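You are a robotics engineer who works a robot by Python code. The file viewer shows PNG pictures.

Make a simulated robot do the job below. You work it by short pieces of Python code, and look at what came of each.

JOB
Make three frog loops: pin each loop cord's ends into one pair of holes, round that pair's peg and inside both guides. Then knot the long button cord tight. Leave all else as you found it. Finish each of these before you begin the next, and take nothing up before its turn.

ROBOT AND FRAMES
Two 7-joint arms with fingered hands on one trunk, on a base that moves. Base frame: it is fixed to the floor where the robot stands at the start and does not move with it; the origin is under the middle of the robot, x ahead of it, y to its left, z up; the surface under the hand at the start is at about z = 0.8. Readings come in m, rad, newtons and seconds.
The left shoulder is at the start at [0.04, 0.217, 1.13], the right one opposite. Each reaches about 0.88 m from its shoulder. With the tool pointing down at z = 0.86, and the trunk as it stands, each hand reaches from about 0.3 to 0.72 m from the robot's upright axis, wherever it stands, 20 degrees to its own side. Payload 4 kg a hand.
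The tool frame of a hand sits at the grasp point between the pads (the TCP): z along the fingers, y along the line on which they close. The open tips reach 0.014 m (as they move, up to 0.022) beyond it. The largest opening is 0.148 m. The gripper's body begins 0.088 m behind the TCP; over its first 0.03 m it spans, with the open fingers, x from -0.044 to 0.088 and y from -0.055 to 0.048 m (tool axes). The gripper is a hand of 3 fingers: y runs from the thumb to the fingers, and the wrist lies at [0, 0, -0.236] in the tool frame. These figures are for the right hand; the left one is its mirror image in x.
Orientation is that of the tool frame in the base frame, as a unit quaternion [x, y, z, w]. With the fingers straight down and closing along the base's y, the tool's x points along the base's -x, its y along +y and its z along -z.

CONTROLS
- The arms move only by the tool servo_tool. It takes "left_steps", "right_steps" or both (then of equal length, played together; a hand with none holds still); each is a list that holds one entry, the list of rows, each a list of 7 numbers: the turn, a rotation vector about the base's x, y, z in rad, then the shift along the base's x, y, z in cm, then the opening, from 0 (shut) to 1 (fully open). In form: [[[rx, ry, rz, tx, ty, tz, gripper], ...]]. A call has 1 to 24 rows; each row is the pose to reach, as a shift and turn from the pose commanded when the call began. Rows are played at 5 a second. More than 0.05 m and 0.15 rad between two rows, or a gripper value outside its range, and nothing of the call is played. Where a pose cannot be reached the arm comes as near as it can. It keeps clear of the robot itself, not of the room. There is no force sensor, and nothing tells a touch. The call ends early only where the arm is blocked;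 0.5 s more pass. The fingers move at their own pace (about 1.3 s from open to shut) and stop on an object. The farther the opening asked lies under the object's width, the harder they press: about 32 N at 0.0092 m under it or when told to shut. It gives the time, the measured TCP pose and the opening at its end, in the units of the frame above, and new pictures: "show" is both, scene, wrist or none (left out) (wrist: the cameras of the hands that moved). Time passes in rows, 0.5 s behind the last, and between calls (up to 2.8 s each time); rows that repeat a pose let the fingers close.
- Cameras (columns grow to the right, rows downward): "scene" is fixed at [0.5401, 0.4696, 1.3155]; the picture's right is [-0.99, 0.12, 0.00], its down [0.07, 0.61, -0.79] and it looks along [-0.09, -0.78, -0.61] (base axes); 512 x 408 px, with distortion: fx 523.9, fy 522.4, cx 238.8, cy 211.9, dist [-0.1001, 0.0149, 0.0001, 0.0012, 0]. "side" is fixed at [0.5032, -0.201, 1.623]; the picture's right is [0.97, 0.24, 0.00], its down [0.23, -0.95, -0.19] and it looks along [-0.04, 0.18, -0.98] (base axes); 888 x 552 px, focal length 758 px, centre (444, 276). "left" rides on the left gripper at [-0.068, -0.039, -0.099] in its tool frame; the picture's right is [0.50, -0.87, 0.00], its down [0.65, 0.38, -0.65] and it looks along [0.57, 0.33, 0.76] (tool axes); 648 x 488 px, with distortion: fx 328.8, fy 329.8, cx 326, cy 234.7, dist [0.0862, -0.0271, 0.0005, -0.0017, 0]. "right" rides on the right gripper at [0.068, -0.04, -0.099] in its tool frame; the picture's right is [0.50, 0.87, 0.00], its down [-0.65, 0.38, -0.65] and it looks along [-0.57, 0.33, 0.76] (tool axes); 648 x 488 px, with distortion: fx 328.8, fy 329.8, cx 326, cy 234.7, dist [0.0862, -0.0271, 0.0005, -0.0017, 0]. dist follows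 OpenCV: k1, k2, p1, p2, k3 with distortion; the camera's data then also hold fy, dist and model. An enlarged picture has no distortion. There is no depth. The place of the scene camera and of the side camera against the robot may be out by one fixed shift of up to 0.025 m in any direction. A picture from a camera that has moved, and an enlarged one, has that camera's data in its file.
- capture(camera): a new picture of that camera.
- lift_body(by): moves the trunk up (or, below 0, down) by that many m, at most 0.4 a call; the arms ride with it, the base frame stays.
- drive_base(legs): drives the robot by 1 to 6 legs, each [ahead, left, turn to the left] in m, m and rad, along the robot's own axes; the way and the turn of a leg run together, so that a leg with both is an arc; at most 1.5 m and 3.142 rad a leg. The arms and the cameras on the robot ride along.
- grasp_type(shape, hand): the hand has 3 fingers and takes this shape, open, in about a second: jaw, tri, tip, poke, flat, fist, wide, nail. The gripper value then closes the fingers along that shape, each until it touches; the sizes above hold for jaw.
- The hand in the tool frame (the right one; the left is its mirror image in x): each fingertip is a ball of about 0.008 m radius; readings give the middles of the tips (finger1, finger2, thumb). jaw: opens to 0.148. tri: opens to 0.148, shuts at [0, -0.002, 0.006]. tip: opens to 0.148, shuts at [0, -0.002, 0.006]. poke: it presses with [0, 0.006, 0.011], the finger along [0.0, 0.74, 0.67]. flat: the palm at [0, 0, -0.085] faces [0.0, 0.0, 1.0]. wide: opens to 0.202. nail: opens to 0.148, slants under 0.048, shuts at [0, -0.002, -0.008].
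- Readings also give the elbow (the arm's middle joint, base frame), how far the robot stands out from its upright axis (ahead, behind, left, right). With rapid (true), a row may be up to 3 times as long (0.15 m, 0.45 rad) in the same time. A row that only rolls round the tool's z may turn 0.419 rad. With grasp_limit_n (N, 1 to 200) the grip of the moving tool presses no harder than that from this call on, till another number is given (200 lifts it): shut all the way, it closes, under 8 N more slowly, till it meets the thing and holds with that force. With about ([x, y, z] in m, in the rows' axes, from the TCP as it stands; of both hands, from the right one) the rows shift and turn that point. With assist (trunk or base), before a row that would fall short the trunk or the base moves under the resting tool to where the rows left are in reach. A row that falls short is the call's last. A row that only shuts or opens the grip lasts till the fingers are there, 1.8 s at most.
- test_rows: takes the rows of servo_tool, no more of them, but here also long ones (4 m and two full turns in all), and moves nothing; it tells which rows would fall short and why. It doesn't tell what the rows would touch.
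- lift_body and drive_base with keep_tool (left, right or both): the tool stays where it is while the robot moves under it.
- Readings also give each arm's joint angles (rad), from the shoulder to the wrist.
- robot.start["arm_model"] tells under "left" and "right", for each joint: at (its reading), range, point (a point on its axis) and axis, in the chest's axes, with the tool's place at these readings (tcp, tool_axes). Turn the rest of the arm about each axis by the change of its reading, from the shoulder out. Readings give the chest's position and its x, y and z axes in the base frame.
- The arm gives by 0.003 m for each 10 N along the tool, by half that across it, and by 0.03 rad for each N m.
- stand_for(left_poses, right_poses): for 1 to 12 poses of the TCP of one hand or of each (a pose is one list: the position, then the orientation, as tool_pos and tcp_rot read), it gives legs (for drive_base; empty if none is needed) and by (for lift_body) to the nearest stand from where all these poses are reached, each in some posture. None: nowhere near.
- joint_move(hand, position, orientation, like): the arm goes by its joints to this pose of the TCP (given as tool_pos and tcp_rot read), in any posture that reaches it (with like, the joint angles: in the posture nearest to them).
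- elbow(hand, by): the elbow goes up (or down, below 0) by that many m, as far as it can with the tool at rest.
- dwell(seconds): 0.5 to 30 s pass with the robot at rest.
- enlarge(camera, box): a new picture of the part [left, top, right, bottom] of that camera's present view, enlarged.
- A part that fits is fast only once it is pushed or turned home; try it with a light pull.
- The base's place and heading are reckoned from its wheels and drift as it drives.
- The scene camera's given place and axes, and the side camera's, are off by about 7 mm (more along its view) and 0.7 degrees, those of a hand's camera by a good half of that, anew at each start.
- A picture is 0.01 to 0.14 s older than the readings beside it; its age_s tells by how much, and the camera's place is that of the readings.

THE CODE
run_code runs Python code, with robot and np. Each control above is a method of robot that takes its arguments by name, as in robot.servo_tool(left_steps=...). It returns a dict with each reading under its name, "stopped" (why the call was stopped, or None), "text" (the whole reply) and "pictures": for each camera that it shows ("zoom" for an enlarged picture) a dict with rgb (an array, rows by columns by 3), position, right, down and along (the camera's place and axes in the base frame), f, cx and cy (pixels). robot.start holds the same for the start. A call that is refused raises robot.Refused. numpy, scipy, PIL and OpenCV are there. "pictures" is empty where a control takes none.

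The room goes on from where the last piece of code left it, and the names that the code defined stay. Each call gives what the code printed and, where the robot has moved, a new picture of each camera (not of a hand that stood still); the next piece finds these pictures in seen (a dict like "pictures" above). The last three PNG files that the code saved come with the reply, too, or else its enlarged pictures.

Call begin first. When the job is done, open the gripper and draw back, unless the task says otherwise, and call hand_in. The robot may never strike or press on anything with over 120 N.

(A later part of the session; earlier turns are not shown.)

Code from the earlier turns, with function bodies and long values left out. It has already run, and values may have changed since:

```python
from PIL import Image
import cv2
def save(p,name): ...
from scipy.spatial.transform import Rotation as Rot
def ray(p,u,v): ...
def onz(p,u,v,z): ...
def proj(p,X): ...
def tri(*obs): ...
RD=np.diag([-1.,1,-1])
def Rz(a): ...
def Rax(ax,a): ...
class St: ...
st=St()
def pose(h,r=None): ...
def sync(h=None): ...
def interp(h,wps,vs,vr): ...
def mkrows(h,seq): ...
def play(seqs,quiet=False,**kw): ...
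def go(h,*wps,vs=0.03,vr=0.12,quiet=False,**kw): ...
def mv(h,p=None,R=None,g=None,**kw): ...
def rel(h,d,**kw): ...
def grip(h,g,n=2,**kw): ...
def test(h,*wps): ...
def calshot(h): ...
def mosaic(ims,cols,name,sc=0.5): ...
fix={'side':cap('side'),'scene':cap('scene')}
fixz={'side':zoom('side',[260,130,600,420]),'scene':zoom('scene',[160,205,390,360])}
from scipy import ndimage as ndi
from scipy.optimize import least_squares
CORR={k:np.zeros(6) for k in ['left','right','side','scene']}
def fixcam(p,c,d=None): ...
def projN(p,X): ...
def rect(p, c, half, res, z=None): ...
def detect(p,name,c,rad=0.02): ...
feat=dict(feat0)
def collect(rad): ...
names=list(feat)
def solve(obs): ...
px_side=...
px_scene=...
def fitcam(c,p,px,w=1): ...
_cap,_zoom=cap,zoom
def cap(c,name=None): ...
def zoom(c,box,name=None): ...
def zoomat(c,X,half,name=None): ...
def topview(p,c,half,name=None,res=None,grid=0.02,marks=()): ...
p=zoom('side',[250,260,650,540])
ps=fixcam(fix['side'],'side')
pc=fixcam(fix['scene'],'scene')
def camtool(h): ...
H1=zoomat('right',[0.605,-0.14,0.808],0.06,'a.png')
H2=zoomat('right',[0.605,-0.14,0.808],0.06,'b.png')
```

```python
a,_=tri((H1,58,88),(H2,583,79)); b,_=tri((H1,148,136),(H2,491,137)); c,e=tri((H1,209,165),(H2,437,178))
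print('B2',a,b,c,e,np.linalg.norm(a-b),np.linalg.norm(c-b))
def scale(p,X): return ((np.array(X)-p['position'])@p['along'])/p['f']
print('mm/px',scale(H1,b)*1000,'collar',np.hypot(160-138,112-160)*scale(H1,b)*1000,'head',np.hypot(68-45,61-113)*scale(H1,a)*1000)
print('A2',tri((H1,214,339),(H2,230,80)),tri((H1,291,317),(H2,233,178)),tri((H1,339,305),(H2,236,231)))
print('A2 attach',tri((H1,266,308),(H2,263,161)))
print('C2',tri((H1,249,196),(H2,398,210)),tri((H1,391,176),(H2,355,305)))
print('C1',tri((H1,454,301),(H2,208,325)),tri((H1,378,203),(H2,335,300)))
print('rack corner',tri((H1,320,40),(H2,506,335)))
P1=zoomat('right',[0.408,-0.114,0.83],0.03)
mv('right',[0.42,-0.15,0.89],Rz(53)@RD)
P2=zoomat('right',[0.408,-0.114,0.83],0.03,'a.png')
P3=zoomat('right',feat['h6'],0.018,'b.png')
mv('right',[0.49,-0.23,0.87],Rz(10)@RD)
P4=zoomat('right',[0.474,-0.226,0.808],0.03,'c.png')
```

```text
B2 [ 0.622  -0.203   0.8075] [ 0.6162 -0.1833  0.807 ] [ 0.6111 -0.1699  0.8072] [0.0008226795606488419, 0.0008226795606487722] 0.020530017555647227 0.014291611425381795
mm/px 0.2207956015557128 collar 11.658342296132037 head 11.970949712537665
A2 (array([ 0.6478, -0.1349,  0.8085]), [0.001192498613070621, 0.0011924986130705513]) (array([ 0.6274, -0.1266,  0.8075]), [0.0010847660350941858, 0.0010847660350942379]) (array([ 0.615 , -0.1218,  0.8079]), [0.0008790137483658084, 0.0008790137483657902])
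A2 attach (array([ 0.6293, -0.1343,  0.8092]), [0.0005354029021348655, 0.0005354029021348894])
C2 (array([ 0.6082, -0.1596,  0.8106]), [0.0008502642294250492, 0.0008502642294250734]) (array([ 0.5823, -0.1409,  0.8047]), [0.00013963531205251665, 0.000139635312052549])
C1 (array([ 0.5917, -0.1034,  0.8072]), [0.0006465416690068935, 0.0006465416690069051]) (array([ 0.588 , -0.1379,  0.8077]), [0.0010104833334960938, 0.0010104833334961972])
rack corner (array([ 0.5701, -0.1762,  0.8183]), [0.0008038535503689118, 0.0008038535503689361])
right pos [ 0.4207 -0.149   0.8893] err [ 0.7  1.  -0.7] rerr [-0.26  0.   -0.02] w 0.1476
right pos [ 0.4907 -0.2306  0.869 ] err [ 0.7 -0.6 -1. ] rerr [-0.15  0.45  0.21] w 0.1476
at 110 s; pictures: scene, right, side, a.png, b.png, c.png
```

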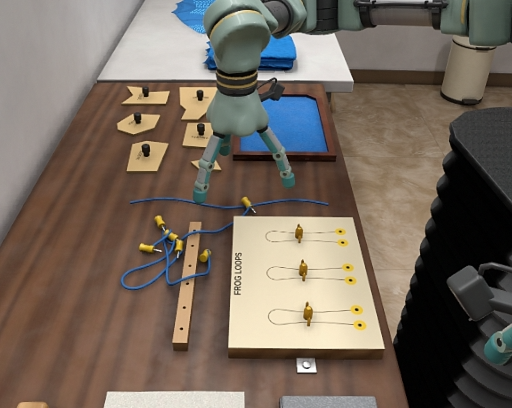

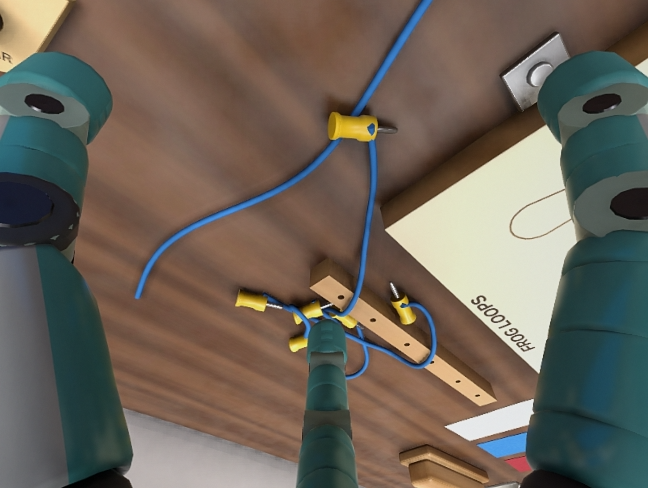

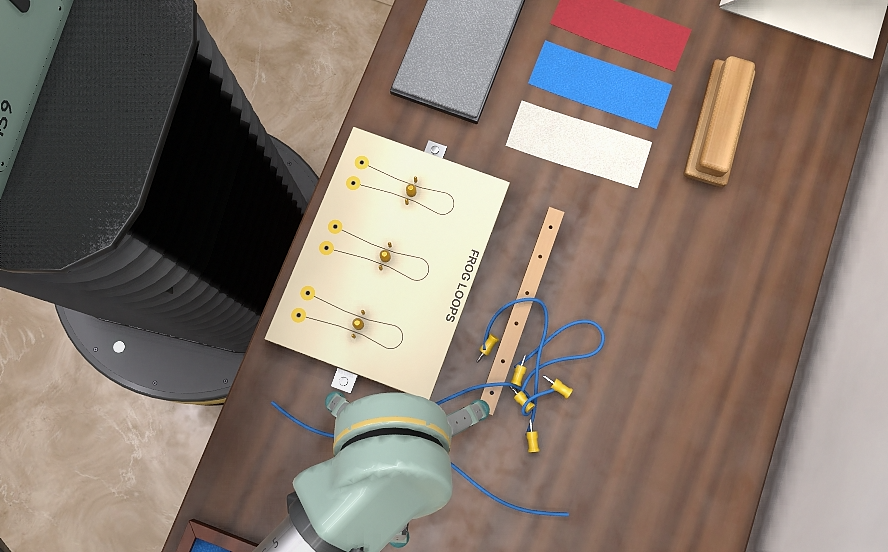

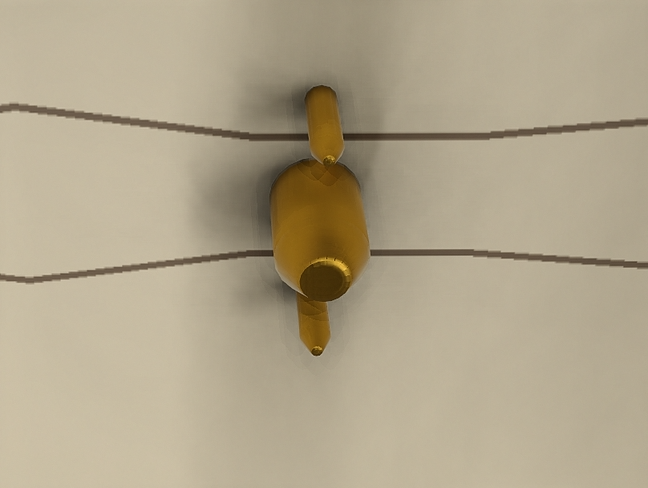

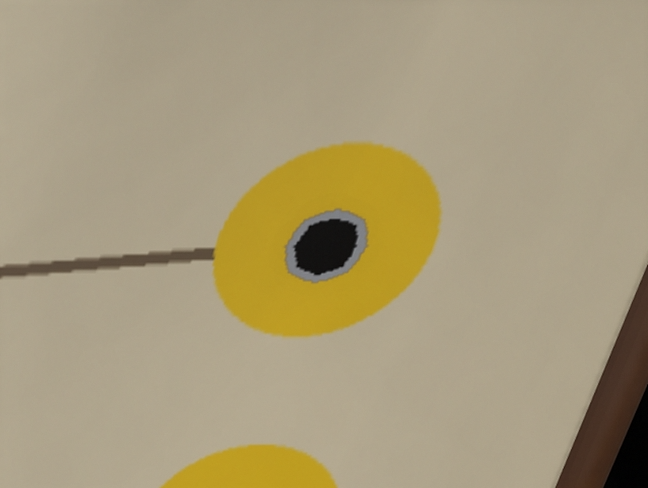

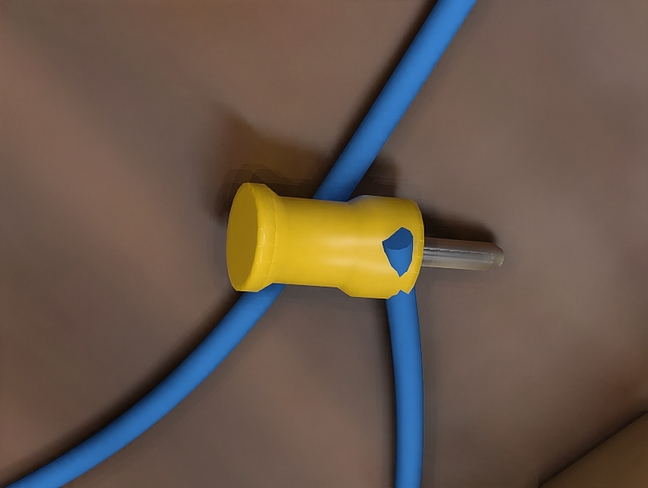

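```python
print('peg',tri((P1,335,279),(P2,324,280)))
print('g-',tri((P1,450,261),(P2,329,160)))
print('g+',tri((P1,220,262),(P2,317,351)))
ey=(feat['h1']-feat['h6']); ey[2]=0; ey/=np.linalg.norm(ey); ex=np.array([ey[1],-ey[0],0]); print(ex,ey,np.degrees(np.arctan2(ex[1],ex[0])))
print((feat['h5']+feat['h6'])/2)
def Rpick(az,al):
    # pin points along azimuth az; tool z leans al deg from straight down toward the tip; thumb on top
    u=np.array([np.cos(np.radians(az)),np.sin(np.radians(az)),0]); a=np.radians(al)
    z=np.array([0,0,-1.])*np.cos(a)+u*np.sin(a); y=-(u*np.cos(a)+np.array([0,0,1.])*np.sin(a))
    return np.c_[np.cross(y,z),y,z]
def short(r):
    t=r['text']; return t.split('\n')[0][:230]
def reach(h,*wps):
    seq=[]; p,R=st.cmd[h]
    for w in wps:
        p=p if w[0] is None else np.array(w[0],float); R=R if w[1] is None else w[1]; seq.append((p,R,st.g[h]))
    try: return short(robot.test_rows(**{h+'_steps':[mkrows(h,seq)]}))
    except robot.Refused as e: return 'REF '+str(e)
for az in (0,30,60,90,120,150,180,-30,-60,-90):
    print(az,reach('right',([0.6,-0.15,0.9],Rpick(az,0)),([0.66,0.0,0.9],Rpick(az,55)),([0.66,0.0,0.815],None)))
print(Rpick(90,0))
```

```text
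peg (array([ 0.4087, -0.1155,  0.8396]), [8.590116690805487e-05, 8.590116690811941e-05])
g- (array([ 0.4069, -0.1292,  0.8355]), [8.584016836588312e-07, 8.584016836460381e-07])
g+ (array([ 0.4103, -0.1018,  0.8357]), [0.00014323972527986096, 0.0001432397252798333])
[ 0.9927 -0.1209  0.    ] [0.1209 0.9927 0.    ] -6.941845763928601
[ 0.3439 -0.1074  0.8217]
0 every row is in reach
30 right hand would fall short: row 3 (row 3: joint 5 at its end (1 is at the shoulder); short by 0.063 m and 0.0 rad; another posture of the arm reaches the last pose; with assist the robot looks for a place from which the rows are 
60 every row is in reach
90 every row is in reach
120 right hand would fall short: row 1, 2, 3 (row 1: joint 5, 7 at its end (1 is at the shoulder); short by 0.052 m and 1.065 rad; no clear posture reaches the last pose from here; it does with the base 0.2 m ahead and 0.0 to the left
150 right hand would fall short: row 1, 2, 3 (row 1: joint 5, 7 at its end (1 is at the shoulder); short by 0.031 m and 0.524 rad; no clear posture reaches the last pose from here; it does with the base 0.2 m ahead and 0.0 to the left
180 right hand would fall short: row 2, 3 (row 2: the arm is stretched; short by 0.118 m and 0.785 rad; no clear posture reaches the last pose from here; it does with the base 0.3 m ahead and 0.0 to the left; with assist the robot loo
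-30 every row is in reach
-60 right hand would fall short: row 2, 3 (row 2: joint 2 at its end (1 is at the shoulder); short by 0.016 m and 0.087 rad; no clear posture reaches the last pose from here; it does with the base 0.1 m ahead and 0.0 to the left; it d
-90 right hand would fall short: row 2, 3 (row 2: the arm is stretched; short by 0.077 m and 0.454 rad; no clear posture reaches the last pose from here; it does with the base 0.141 m ahead and 0.141 to the left; with assist the robot
[[ 1. -0.  0.]
 [-0. -1.  0.]
 [ 0. -0. -1.]]
at 110 s; pictures: scene, side
```

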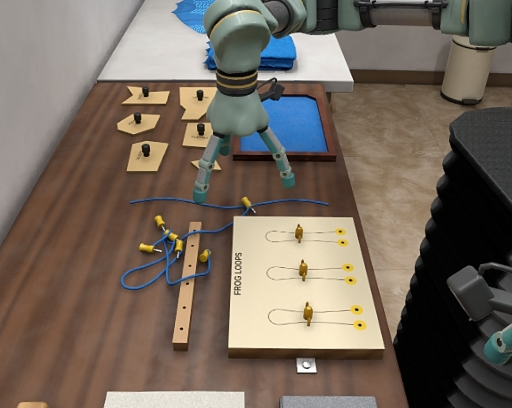

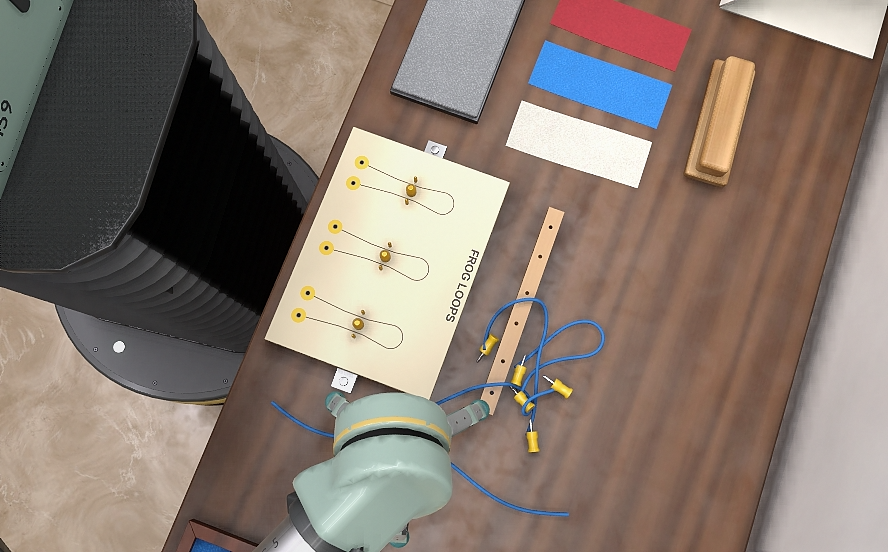

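```python
pc=cap('scene')
T=np.array([0.60,0.0,1.0]); vdir=T-pc['position']; vdir/=np.linalg.norm(vdir)
z=np.array([1.,0,0]); z-=vdir*(z@vdir); z/=np.linalg.norm(z)
for s in (1,-1):
    x=s*vdir; Rv=np.c_[x,np.cross(z,x),z]
    print(s,Rv,reach('right',([0.5,-0.15,1.0],Rz(60)@RD),(T,Rv)))
```

```text
1 [[ 0.0678  0.      0.9977]
 [-0.8182  0.5722  0.0556]
 [-0.5709 -0.8201  0.0388]] right hand would fall short: row 2 (row 2: joint 3, 5 at its end (1 is at the shoulder); short by 0.059 m and 0.559 rad; another posture of the arm reaches the last pose; with assist the robot looks for a place from which the rows
-1 [[-0.0678  0.      0.9977]
 [ 0.8182 -0.5722  0.0556]
 [ 0.5709  0.8201  0.0388]] right hand would fall short: row 2 (row 2: joint 5, 7 at its end (1 is at the shoulder); short by 0.058 m and 1.03 rad; another posture of the arm reaches the last pose; with assist the robot looks for a place from which the rows
at 110 s; pictures: scene, side
```

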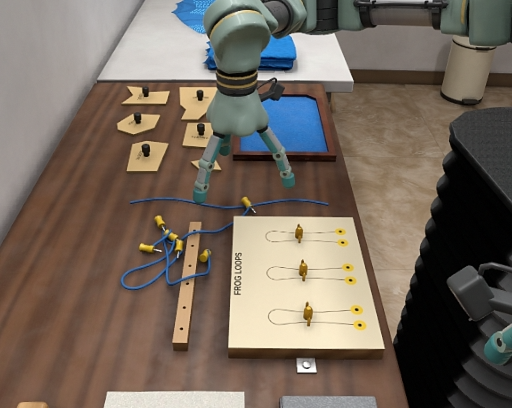

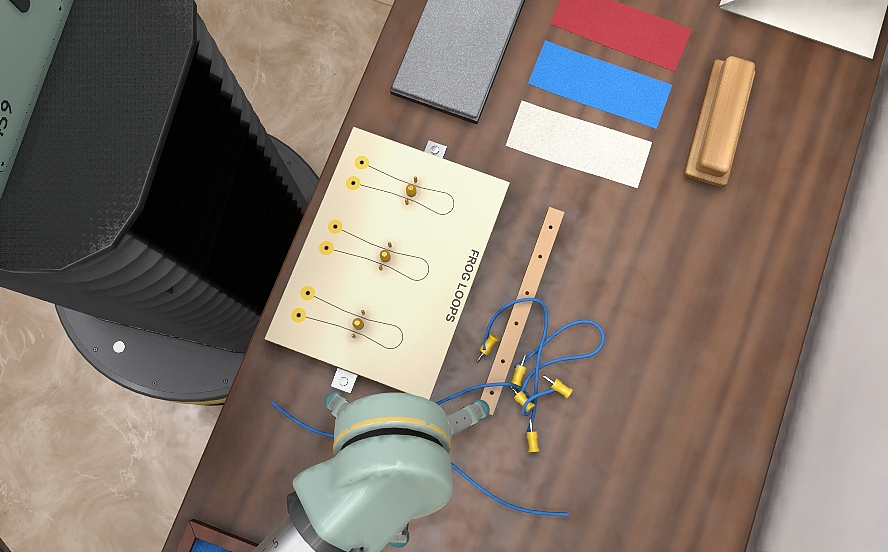

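```python
mv('right',[0.52,-0.1,1.0],Rz(60)@RD)
mv('right',[0.54,0.05,1.03],Rz(90)@RD)
def planeview(p,O,a,b,ra,rb,res=0.0003,grid=0.01):
    As=np.arange(ra[0],ra[1],res); Bs=np.arange(rb[0],rb[1],res); AA,BB=np.meshgrid(As,Bs)
    P=O+AA.reshape(-1,1)*a+BB.reshape(-1,1)*b; uv=projN(p,P).astype(np.float32)
    im=cv2.remap(np.asarray(p['rgb']).astype(np.uint8),uv[:,0].reshape(AA.shape),uv[:,1].reshape(AA.shape),cv2.INTER_LINEAR).copy()
    for x in np.arange(np.ceil(ra[0]/grid)*grid,ra[1],grid):
        u=int(round((x-ra[0])/res)); cv2.putText(im,'%d'%round(x*1000),(u-10,12),0,0.35,(255,255,255),1)
        for y in np.arange(np.ceil(rb[0]/grid)*grid,rb[1],grid):
            v=int(round((y-rb[0])/res)); cv2.drawMarker(im,(u,v),(255,0,255),cv2.MARKER_CROSS,4,1)
    for y in np.arange(np.ceil(rb[0]/grid)*grid,rb[1],grid):
        v=int(round((y-rb[0])/res)); cv2.putText(im,'%d'%round(y*1000),(2,v+4),0,0.35,(255,255,255),1)
    return im
ims=[]
for sh,g in [('jaw',0.25),('jaw',0.1),('jaw',0.0),('nail',0.15),('poke',1.0),('flat',1.0)]:
    if sh!=st.r['right_shape']: st.r=robot.grasp_type(shape=sh,hand='right'); st.g['right']=1.0
    grip('right',g,n=4); p,R=pose('right')
    z=zoomat('scene',p+np.array([0,0,0.04]),0.08)
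    ims.append(planeview(z,p,R[:,1],R[:,2],(-0.08,0.07),(-0.12,0.03)))
mosaic(ims,3,'a.png',1.0)
st.r=robot.grasp_type(shape='jaw',hand='right'); st.g['right']=1.0
```

```text
right pos [ 0.5212 -0.0997  0.9988] err [ 1.2  0.3 -1.2] rerr [-0.31  0.08  0.26] w 0.1476
right pos [0.5397 0.0522 1.0291] err [-0.3  2.2 -0.9] rerr [ 0.08 -0.24 -0.16] w 0.1476
right pos [0.5397 0.0522 1.0289] err [-0.3  2.2 -1.1] rerr [-0.   -0.16 -0.16] w 0.0371
tips [[0.0227, 0.0138, 0.0054], [-0.0235, 0.0128, 0.0066], [-0.0004, -0.0259, 0.0059]]
right pos [0.5397 0.0522 1.0289] err [-0.3  2.2 -1.1] rerr [-0.   -0.16 -0.16] w 0.0149
tips [[0.0131, 0.0071, 0.0056], [-0.0133, 0.0072, 0.0059], [0.0001, -0.0143, 0.0061]]
right pos [0.5393 0.0494 1.03  ] err [-0.7 -0.6  0. ] rerr [-0.   -0.16 -0.16] w 0.0
tips [[0.0045, 0.0037, 0.0055], [-0.0055, 0.0041, 0.0059], [0.0004, -0.0059, 0.0057]]
right pos [0.5392 0.0492 1.0303] err [-0.8 -0.8  0.3] rerr [-0.   -0.16 -0.16] w 0.0213
tips [[0.0162, 0.0091, -0.0083], [-0.0157, 0.0099, -0.0081], [-0.0002, -0.0187, -0.0086]]
right pos [0.5392 0.0492 1.0303] err [-0.8 -0.8  0.3] rerr [-0.   -0.16 -0.16] w 0.0
tips [[0.0154, 0.0095, -0.0324], [-0.0158, 0.0108, -0.0321], [-0.0003, -0.0006, 0.006]]
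right pos [0.5392 0.0492 1.0303] err [-0.8 -0.8  0.3] rerr [-0.   -0.16 -0.16] w 0.142
tips [[0.0122, 0.0115, 0.0139], [-0.0162, 0.0083, 0.0147], [-0.0001, 0.034, -0.0108]]
at 130 s; pictures: scene, right, side, a.png
```

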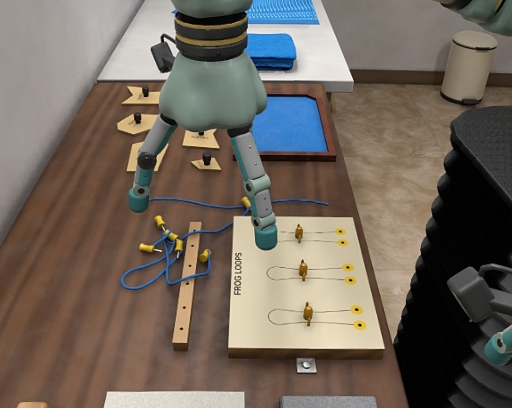

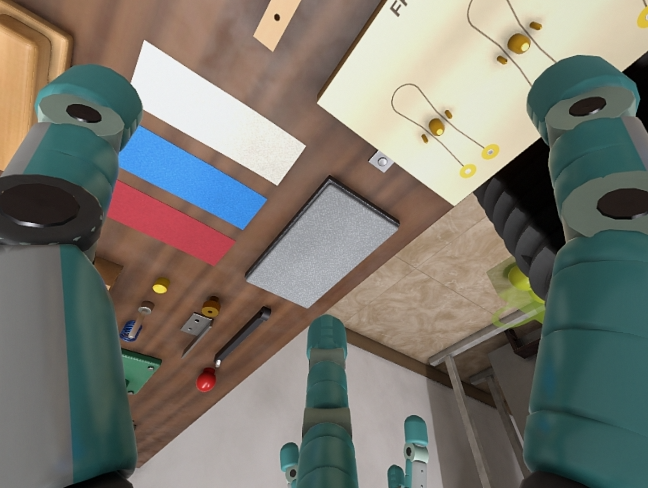

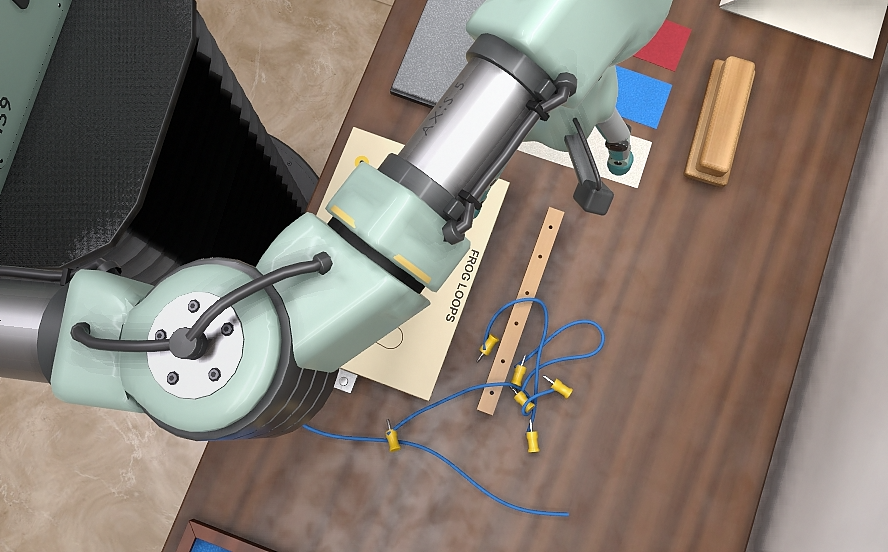

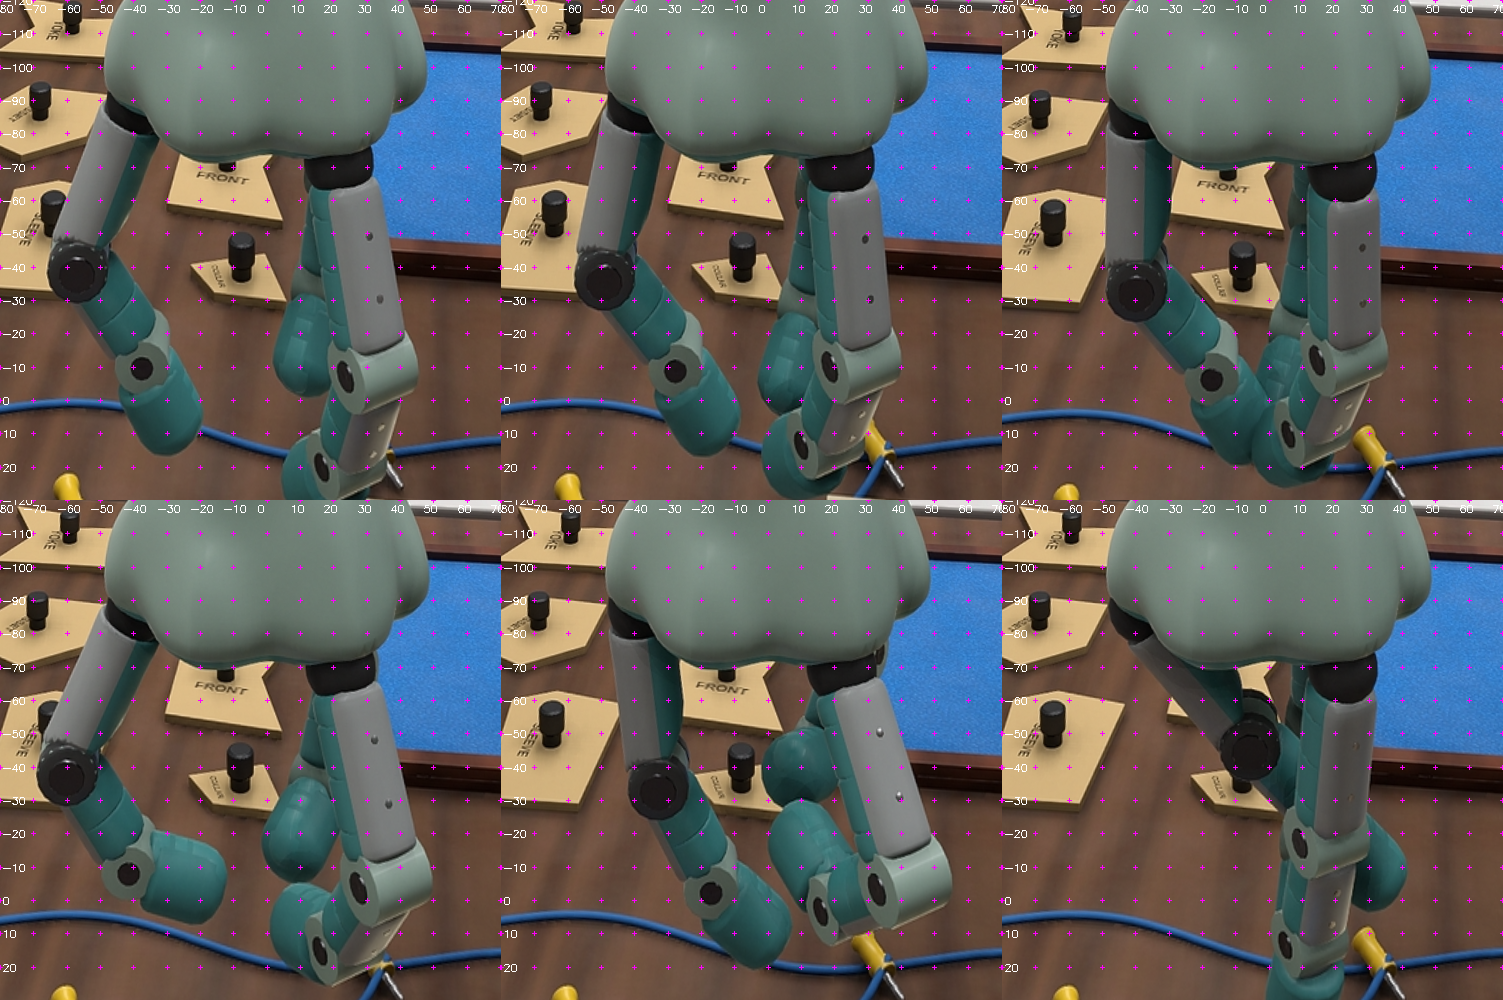

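```python
mv('right',[0.50,-0.10,0.95],Rz(90)@RD)
mv('right',[0.42,-0.08,0.90],Rz(90)@RD)
def visfix(p):
    # camera shift that explains the seen holes (rotation+translation)
    px={}
    for n in names:
        d=detect(p,n,feat[n],0.014)
        if d: px[n]=d[0]
    def f(e):
        q=dict(p); Rc=Rot.from_rotvec(e[:3]).as_matrix(); q['position']=p['position']+e[3:]
        for k in('right','down','along'): q[k]=Rc@p[k]
        return np.r_[np.concatenate([projN(q,feat[n])[0]-uv for n,uv in px.items()])/0.1,e[:3]/0.002,e[3:]/0.002]
    s=least_squares(f,np.zeros(6),method='lm'); return s.x,len(px)
for k in range(8):
    rel('right',[0.0,0.0,0.004 if k%2 else -0.004],quiet=True)
    rr=robot.capture(camera='right'); p=fixcam(rr['pictures']['right'],'right'); e,n=visfix(p)
    t,R=pose('right'); t2=np.array(rr.get('right_tool_pos',t))
    print('read-cmd',((t-st.cmd['right'][0])*1000).round(1),((t2-t)*1000).round(1),'cam in tool',(R.T@(p['position']-t)*1000).round(1),'truecam-cmd',((p['position']+e[3:]-st.cmd['right'][0])*1000).round(1),'corr',(e[3:]*1000).round(1),np.degrees(e[:3]).round(2),n)
```

```text
right pos [ 0.5013 -0.0989  0.9491] err [ 1.3  1.1 -0.9] rerr [-0.   -0.16 -0.16] w 0.1469
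right pos [ 0.4192 -0.0807  0.8994] err [-0.8 -0.7 -0.6] rerr [-0.08 -0.24 -0.16] w 0.1469
read-cmd [-0.9  1.6  0.8] [0. 0. 0.] cam in tool [ 66.  -38.  -94.9] truecam-cmd [ 36.8 -64.5  94.8] corr [ 0.2 -0.1 -1. ] [ 0.03 -0.01 -0.02] 6
read-cmd [0.1 0.  0. ] [0. 0. 0.] cam in tool [ 65.5 -36.7 -94.7] truecam-cmd [ 36.7 -64.7  94. ] corr [ 0.4  0.9 -0.8] [ 0.01 -0.01  0.  ] 6
read-cmd [-0.2  0.9 -1.3] [0. 0. 0.] cam in tool [ 66.1 -38.5 -96.4] truecam-cmd [ 36.8 -64.4  94.6] corr [-1.   0.9 -0.7] [ 0.01  0.01 -0.02] 6
read-cmd [-0.6 -0.8 -0.7] [0. 0. 0.] cam in tool [ 64.3 -37.4 -95. ] truecam-cmd [ 36.3 -64.5  94. ] corr [-0.   0.7 -0.5] [ 0.05 -0.01 -0.03] 6
read-cmd [-0.9  1.6 -0.6] [0. 0. 0.] cam in tool [ 66.3 -37.8 -96.5] truecam-cmd [ 36.4 -64.3  95.4] corr [-0.   0.5 -0.7] [ 0.08 -0.01  0.01] 6
read-cmd [ 0.4 -0.2 -0.1] [0. 0. 0.] cam in tool [ 65.  -36.2 -94.4] truecam-cmd [ 36.5 -64.4  94. ] corr [ 0.4  0.8 -0.4] [ 0.05 -0.01  0.06] 6
read-cmd [ 0.3 -0.5 -0.7] [0. 0. 0.] cam in tool [ 64.1 -37.8 -94.8] truecam-cmd [ 37.5 -64.5  94.4] corr [-0.1  0.2  0.2] [ 0.02  0.   -0.02] 6
read-cmd [ 0.1 -1.  -2.2] [0. 0. 0.] cam in tool [ 64.5 -38.2 -96.3] truecam-cmd [ 37.4 -64.4  93.8] corr [-0.4  1.2 -0.4] [ 0.03 -0.   -0.12] 6
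at 139 s; pictures: scene, right, side
```

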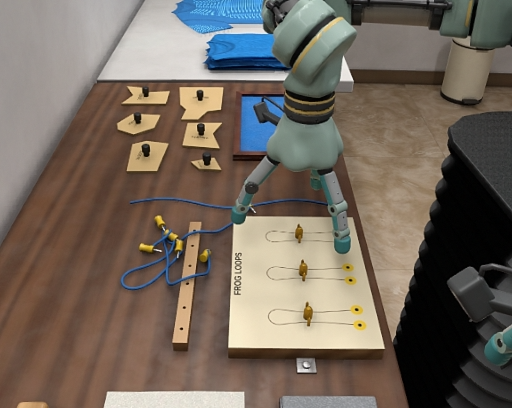

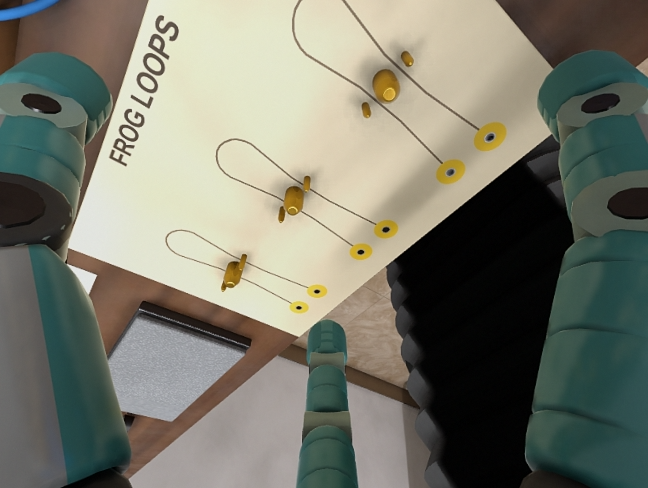

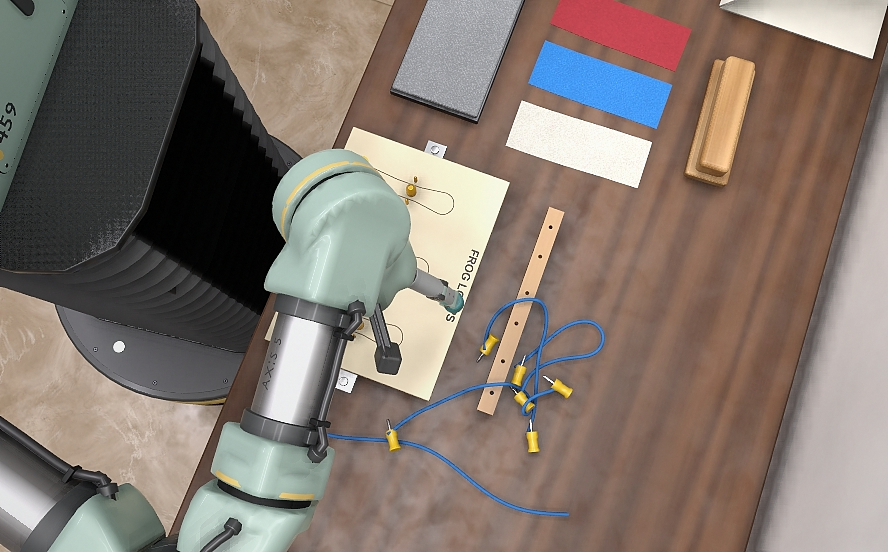

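```python
st.cmd['right']=(st.cmd['right'][0]+np.array([-0.0001,0.0004,-0.0007]),st.cmd['right'][1])
st.cmd['left']=(st.cmd['left'][0]+np.array([-0.0011,-0.0005,0.002]),st.cmd['left'][1])
ZT=0.801; ZB=0.8218
PROF=np.array([[0,0],[0,5.6],[0.4,6],[2.5,6],[4.5,5.1],[13,5.1],[15,6],[21.6,6],[22,5.6],[22,0]])*1e-3
def sdf(P,H,u):
    d=P-H; s=d@u; r=np.sqrt(np.maximum((d*d).sum(-1)-s*s,0)); Q=np.stack([s,r],-1); best=np.full(s.shape,9.)
    for a,b in zip(PROF[:-1],PROF[1:]):
        t=np.clip(((Q-a)@(b-a))/((b-a)@(b-a)),0,1); best=np.minimum(best,np.linalg.norm(Q-a-t[...,None]*(b-a),axis=-1))
    ins=(s>0)&(s<0.022)&(r<np.interp(s,PROF[1:-1,0],PROF[1:-1,1]))
    return np.where(ins,-best,best)
def ymask(im):
    hsv=cv2.cvtColor(np.asarray(im).astype(np.uint8),cv2.COLOR_RGB2HSV); h,s,v=[hsv[...,i].astype(int) for i in range(3)]
    y=(h>=17)&(h<=34)&(s>150)&(v>70)
    occ=(h>60)&(h<130)&(s>30)
    return y,occ
def rays(p,uv):
    uv=np.asarray(uv,float)
    if p.get('dist') is not None:
        K=np.array([[p['f'],0,p['cx']],[0,p.get('fy',p['f']),p['cy']],[0,0,1.]]); xy=cv2.undistortPoints(uv[:,None],K,np.array(p['dist'],float))[:,0]
    else: xy=(uv-[p['cx'],p['cy']])/p['f']
    d=xy[:,:1]*p['right']+xy[:,1:]*p['down']+p['along']; return d/np.linalg.norm(d,axis=1,keepdims=True)
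def azv(az,el=0): 
    a,e=np.radians(az),np.radians(el); return np.array([np.cos(a)*np.cos(e),np.sin(a)*np.cos(e),np.sin(e)])
def azel(u): return round(float(np.degrees(np.arctan2(u[1],u[0]))),1),round(float(np.degrees(np.arcsin(u[2]/np.linalg.norm(u)))),1)
def fitpin(pics,H,u,z=None):
    H=np.array(H,float); u=np.array(u,float); u/=np.linalg.norm(u); B=[]
    for p in pics:
        y,occ=ymask(p['rgb']); y=ndi.binary_fill_holes(ndi.binary_opening(y,iterations=1)); lab,n=ndi.label(y)
        c=projN(p,H+u*0.011)[0]; ids=[i for i in range(1,n+1) if (lab==i).sum()>60]
        if not ids: continue
        cs=np.array(ndi.center_of_mass(y,lab,ids))[:,::-1]; dd=np.linalg.norm(cs-c,axis=1)
        m=np.isin(lab,[i for i,d in zip(ids,dd) if d<=max(dd.min(),0.011/scale(p,H))])
        bd=m&~ndi.binary_erosion(m,border_value=1)&~ndi.binary_dilation(occ,iterations=4)
        v,uu=np.nonzero(bd); k=max(1,len(v)//150); B.append((p['position'],rays(p,np.c_[uu,v][::k]),0.5*scale(p,H)))
    for fs in (0.003,0.001,0.0003):
        e1=np.cross(u,[0,0,1.]) if abs(u[2])<0.9 else np.cross(u,[1.,0,0]); e1/=np.linalg.norm(e1); e2=np.cross(u,e1); C0=H+u*0.011
        def unpack(x):
            if z is None: uu=u+x[3]*50*e1+x[4]*50*e2; uu/=np.linalg.norm(uu); return C0+x[:3]-uu*0.011,uu
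            uu=u+x[2]*50*e1; uu[2]=0; uu/=np.linalg.norm(uu); return np.array([C0[0]+x[0],C0[1]+x[1],z])-uu*0.011,uu
        def f(x):
            h,uu=unpack(x); out=[]
            for o,d,px in B:
                t=(d@(h+uu*0.011-o))[:,None]+np.linspace(-0.013,0.013,53); out.append(sdf(o+d[:,None]*t[...,None],h,uu).min(1)+px)
            return np.concatenate(out)*1000
        s=least_squares(lambda x:f(x*1e-3),np.zeros(5 if z is None else 3),loss='cauchy',f_scale=fs*1000,diff_step=None,jac='3-point',max_nfev=40); H,u=unpack(s.x*1e-3)
    print('pin head',H,'az,el',azel(u),'medres %.2f'%np.median(abs(s.fun)))
    return H,u
def drawpin(p,H,u,extra=()):
    im=np.asarray(p['rgb']).astype(np.uint8).copy(); e1=np.cross(u,[0.1,0.2,1.]); e1/=np.linalg.norm(e1); e2=np.cross(u,e1); a=np.linspace(0,2*np.pi,40)[:,None]
    for s,r in [(0,6),(22,6),(22,1.5),(35,0.7)]:
        cv2.polylines(im,[np.round(projN(p,H+u*s*1e-3+r*1e-3*(np.cos(a)*e1+np.sin(a)*e2))*16).astype(np.int32)],True,(255,0,0),1,cv2.LINE_AA,4)
    for X in extra: cv2.drawMarker(im,tuple(np.round(projN(p,X)[0]).astype(int).tolist()),(0,255,0),cv2.MARKER_CROSS,12,1)
    return im
mv('right',[0.55,-0.13,0.92],Rz(68)@RD,g=0.3)
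mv('right',[0.638,-0.131,0.85])
Q=zoomat('right',[0.635,-0.13,0.807],0.035)
H,u=fitpin([Q],[0.6478,-0.1349,0.807],azv(158),z=0.807)
Hb,ub=fitpin([Q,H1,H2],H,u)
mosaic([drawpin(Q,H,u),drawpin(H1,H,u)],2,'a.png',1)
```

```text
right pos [ 0.5502 -0.13    0.9194] err [ 0.2  0.  -0.6] rerr [-0.03 -0.16 -0.02] w 0.0611
right pos [ 0.6384 -0.1304  0.849 ] err [ 0.4  0.6 -1. ] rerr [-0.03 -0.16 -0.02] w 0.0435
pin head [ 0.6485 -0.1355  0.807 ] az,el (159.5, 0.0) medres 0.18
pin head [ 0.6485 -0.1337  0.8039] az,el (158.1, -0.7) medres 0.38
at 142 s; pictures: scene, right, side, a.png
```

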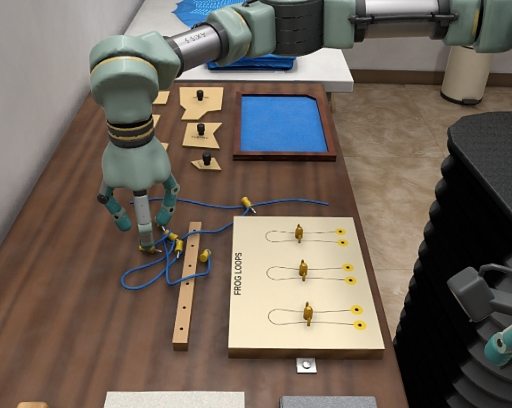

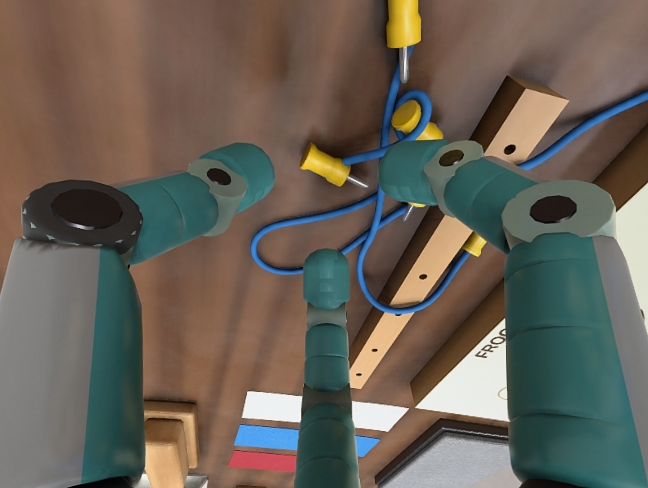

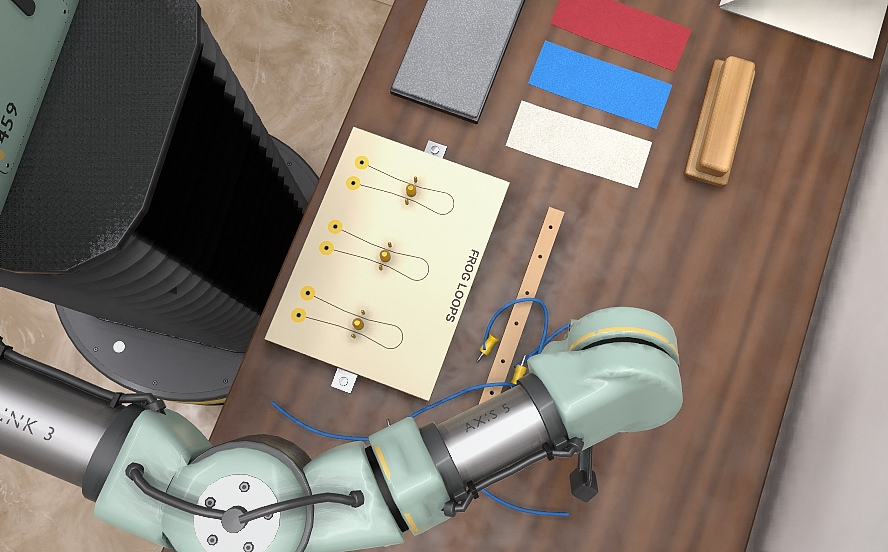

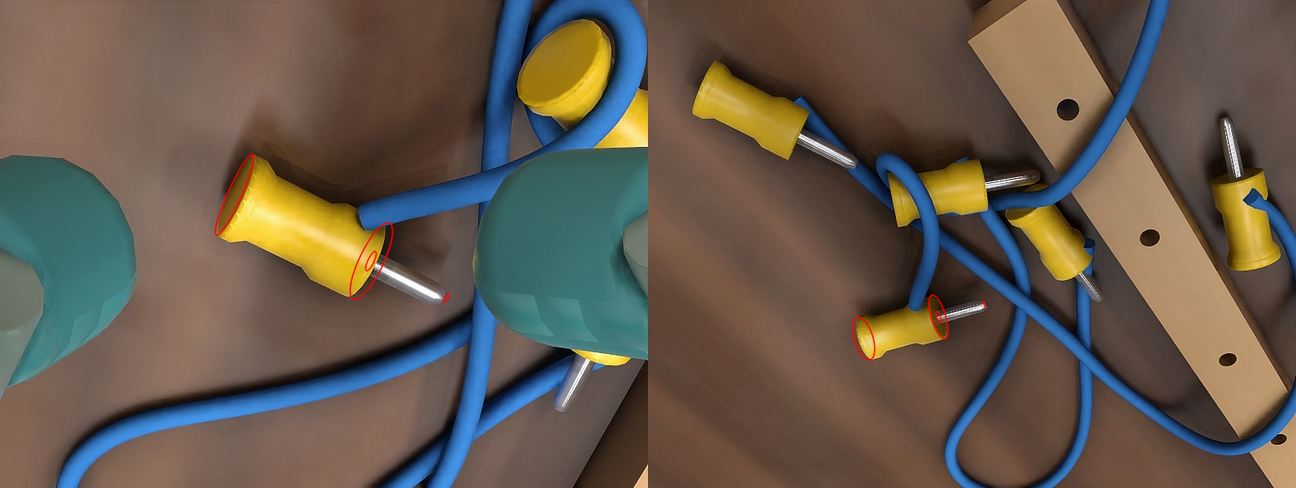

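```python
PROF=np.array([[0,0],[0,5.6],[0.4,6],[2.3,6],[4.2,5.1],[12.5,5.1],[14.3,6],[20.6,6],[21,5.6],[21,0]])*1e-3
def tips(h):
    p,R=st.cmd[h]; return p+np.array(st.r[h+'_fingertips'])@R.T
H,u=fitpin([Q],H,u,z=0.807)
T=H+u*0.002
mv('right',[T[0],T[1],0.835],Rz(azel(u)[0]-90)@RD,g=0.18)
mv('right',[T[0],T[1],0.816],vs=0.008)
a=zoomat('right',H+u*0.011,0.035)
grip('right',0.0,n=5,grasp_limit_n=10)
b=zoomat('right',H+u*0.011,0.035)
c=zoomat('scene',H+u*0.011,0.04)
mosaic([a['rgb'],b['rgb'],c['rgb']],3,'a.png',1)
```

```text
pin head [ 0.6484 -0.1354  0.807 ] az,el (159.5, 0.0) medres 0.18
right pos [ 0.6487 -0.1347  0.8353] err [2.2002 0.0211 0.3   ] rerr [-0.19 -0.13  0.14] w 0.0281
right pos [ 0.647  -0.1348  0.8164] err [ 0.5002 -0.0789  0.4   ] rerr [-0.19 -0.13 -0.02] w 0.0276
right pos [ 0.6471 -0.1347  0.8164] err [0.6002 0.0211 0.4   ] rerr [-0.19 -0.13 -0.02] w 0.0039
tips [[0.0077, 0.0043, 0.0061], [-0.0081, 0.0052, 0.0054], [-0.0003, -0.0082, 0.0054]]
at 146 s; pictures: scene, right, side, a.png
```

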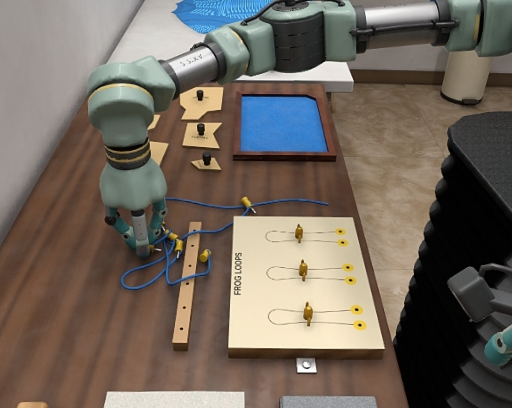

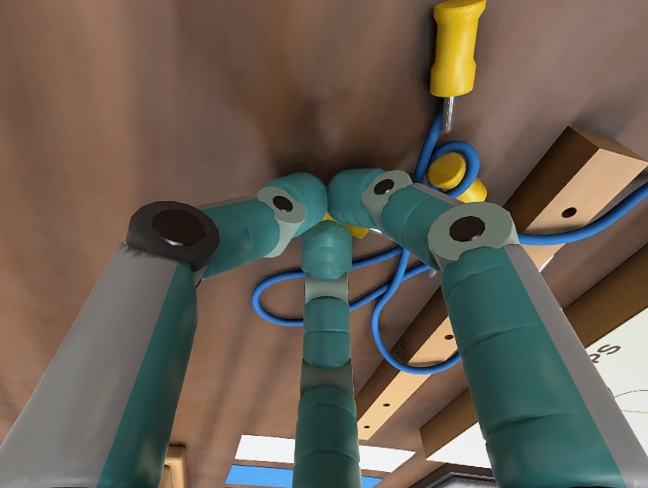

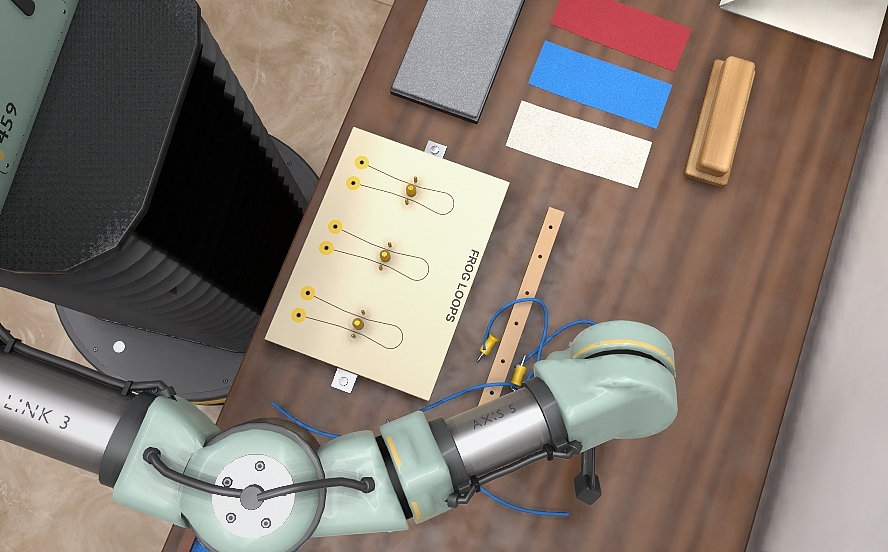

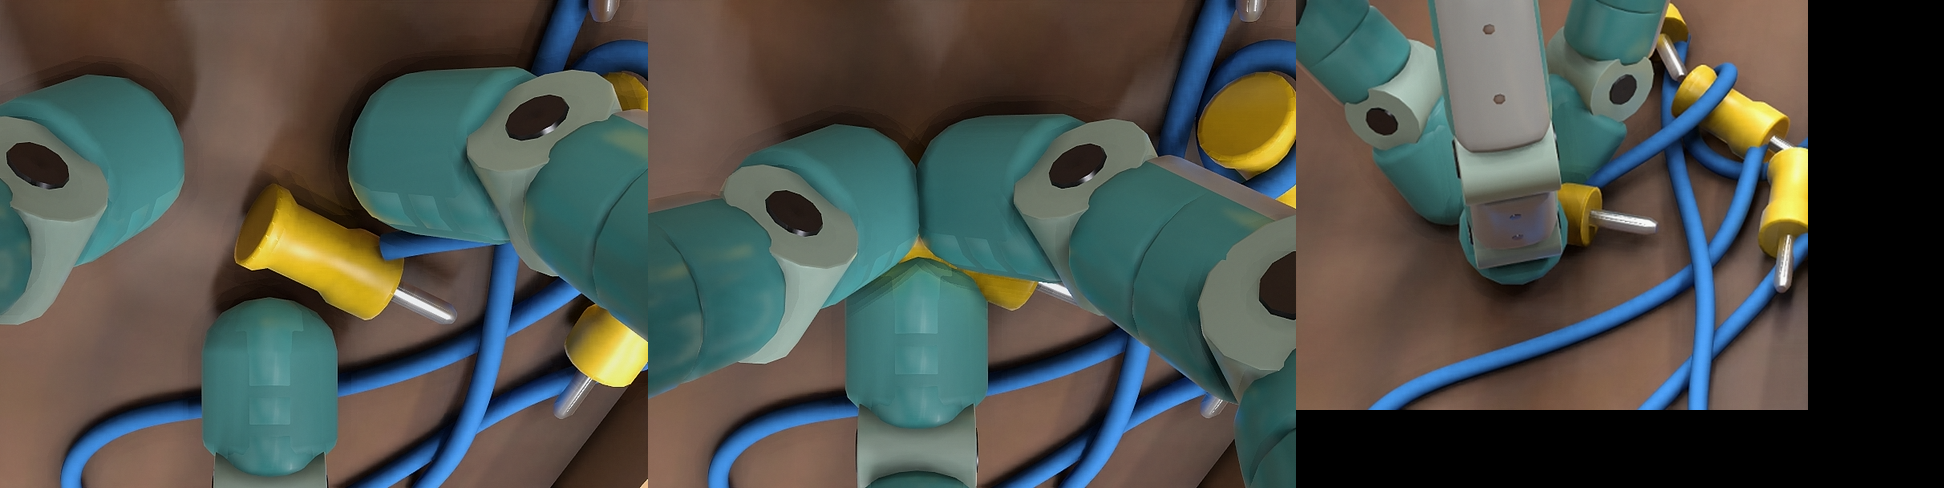

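```python
rel('right',[0,0,0.015],vs=0.005)
print(st.r['right_fingertips'])
b=zoomat('right',H+u*0.011,0.035)
c=zoomat('scene',H+u*0.011+[0,0,0.01],0.04)
mosaic([b['rgb'],c['rgb']],2,'a.png',1)
```

```text
right pos [ 0.6477 -0.1347  0.8307] err [ 1.2002  0.0211 -0.3   ] rerr [-0.19 -0.13 -0.02] w 0.0039
[[0.0078, 0.0037, 0.0052], [-0.0081, 0.0052, 0.0054], [-0.0003, -0.0082, 0.0054]]
at 147 s; pictures: scene, right, side, a.png
```

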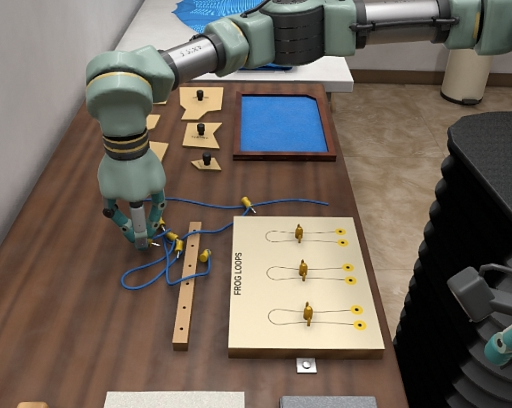

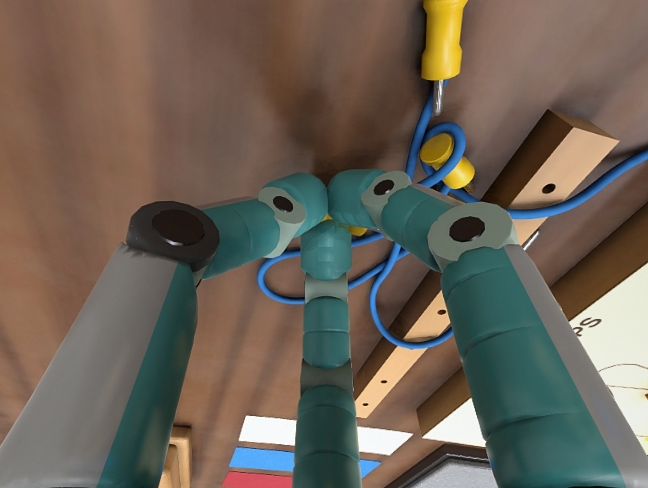

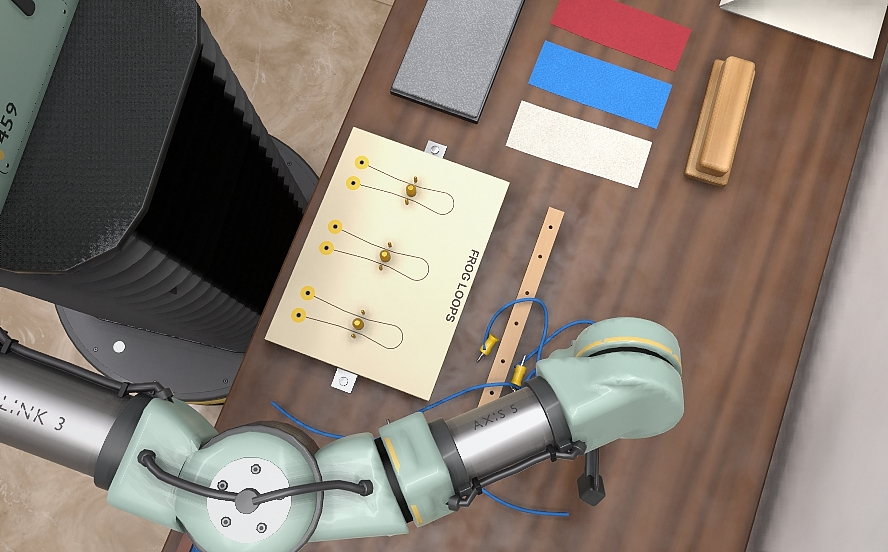

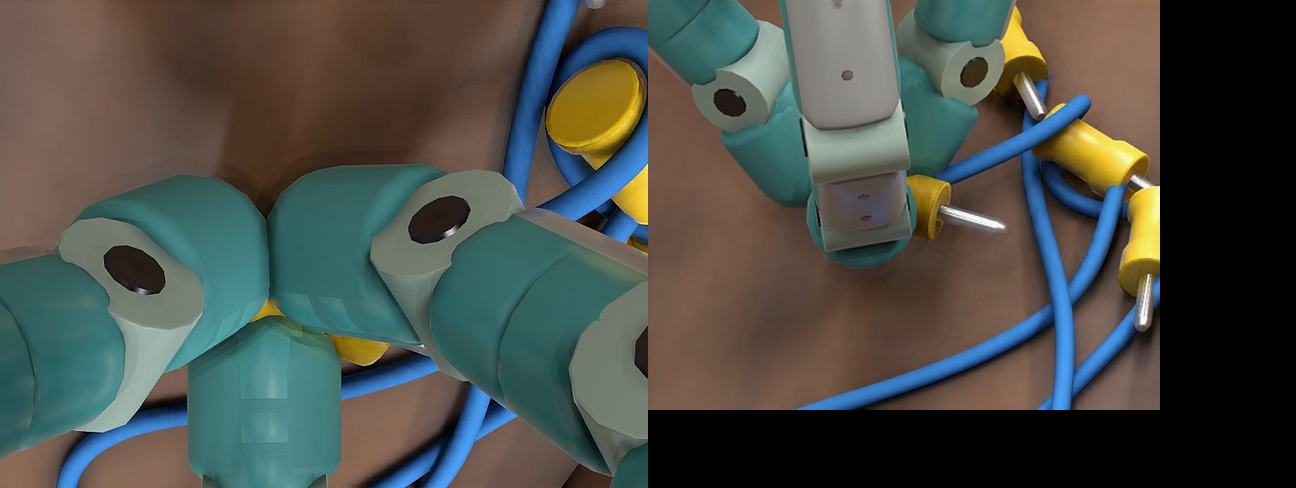

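```python
go('right',([0.64,-0.15,0.85],None),([0.625,-0.19,0.855],None),vs=0.008)
a=zoomat('scene',[0.61,-0.16,0.82],0.06)
go('right',([0.635,-0.205,0.875],None),vs=0.008)
b=zoomat('scene',[0.61,-0.16,0.83],0.06)
print(st.r['right_fingertips'])
mosaic([a['rgb'],b['rgb']],2,'a.png',1)
```

```text
right pos [ 0.6246 -0.1908  0.8548] err [-0.4 -0.8 -0.2] rerr [-0.19 -0.13 -0.02] w 0.0039
right pos [ 0.635  -0.2058  0.8747] err [ 0.  -0.8 -0.3] rerr [-0.12 -0.22 -0.02] w 0.0039
[[0.0081, 0.0035, 0.0065], [-0.0081, 0.0052, 0.0054], [-0.0003, -0.0082, 0.0054]]
at 151 s; pictures: scene, right, side, a.png
```

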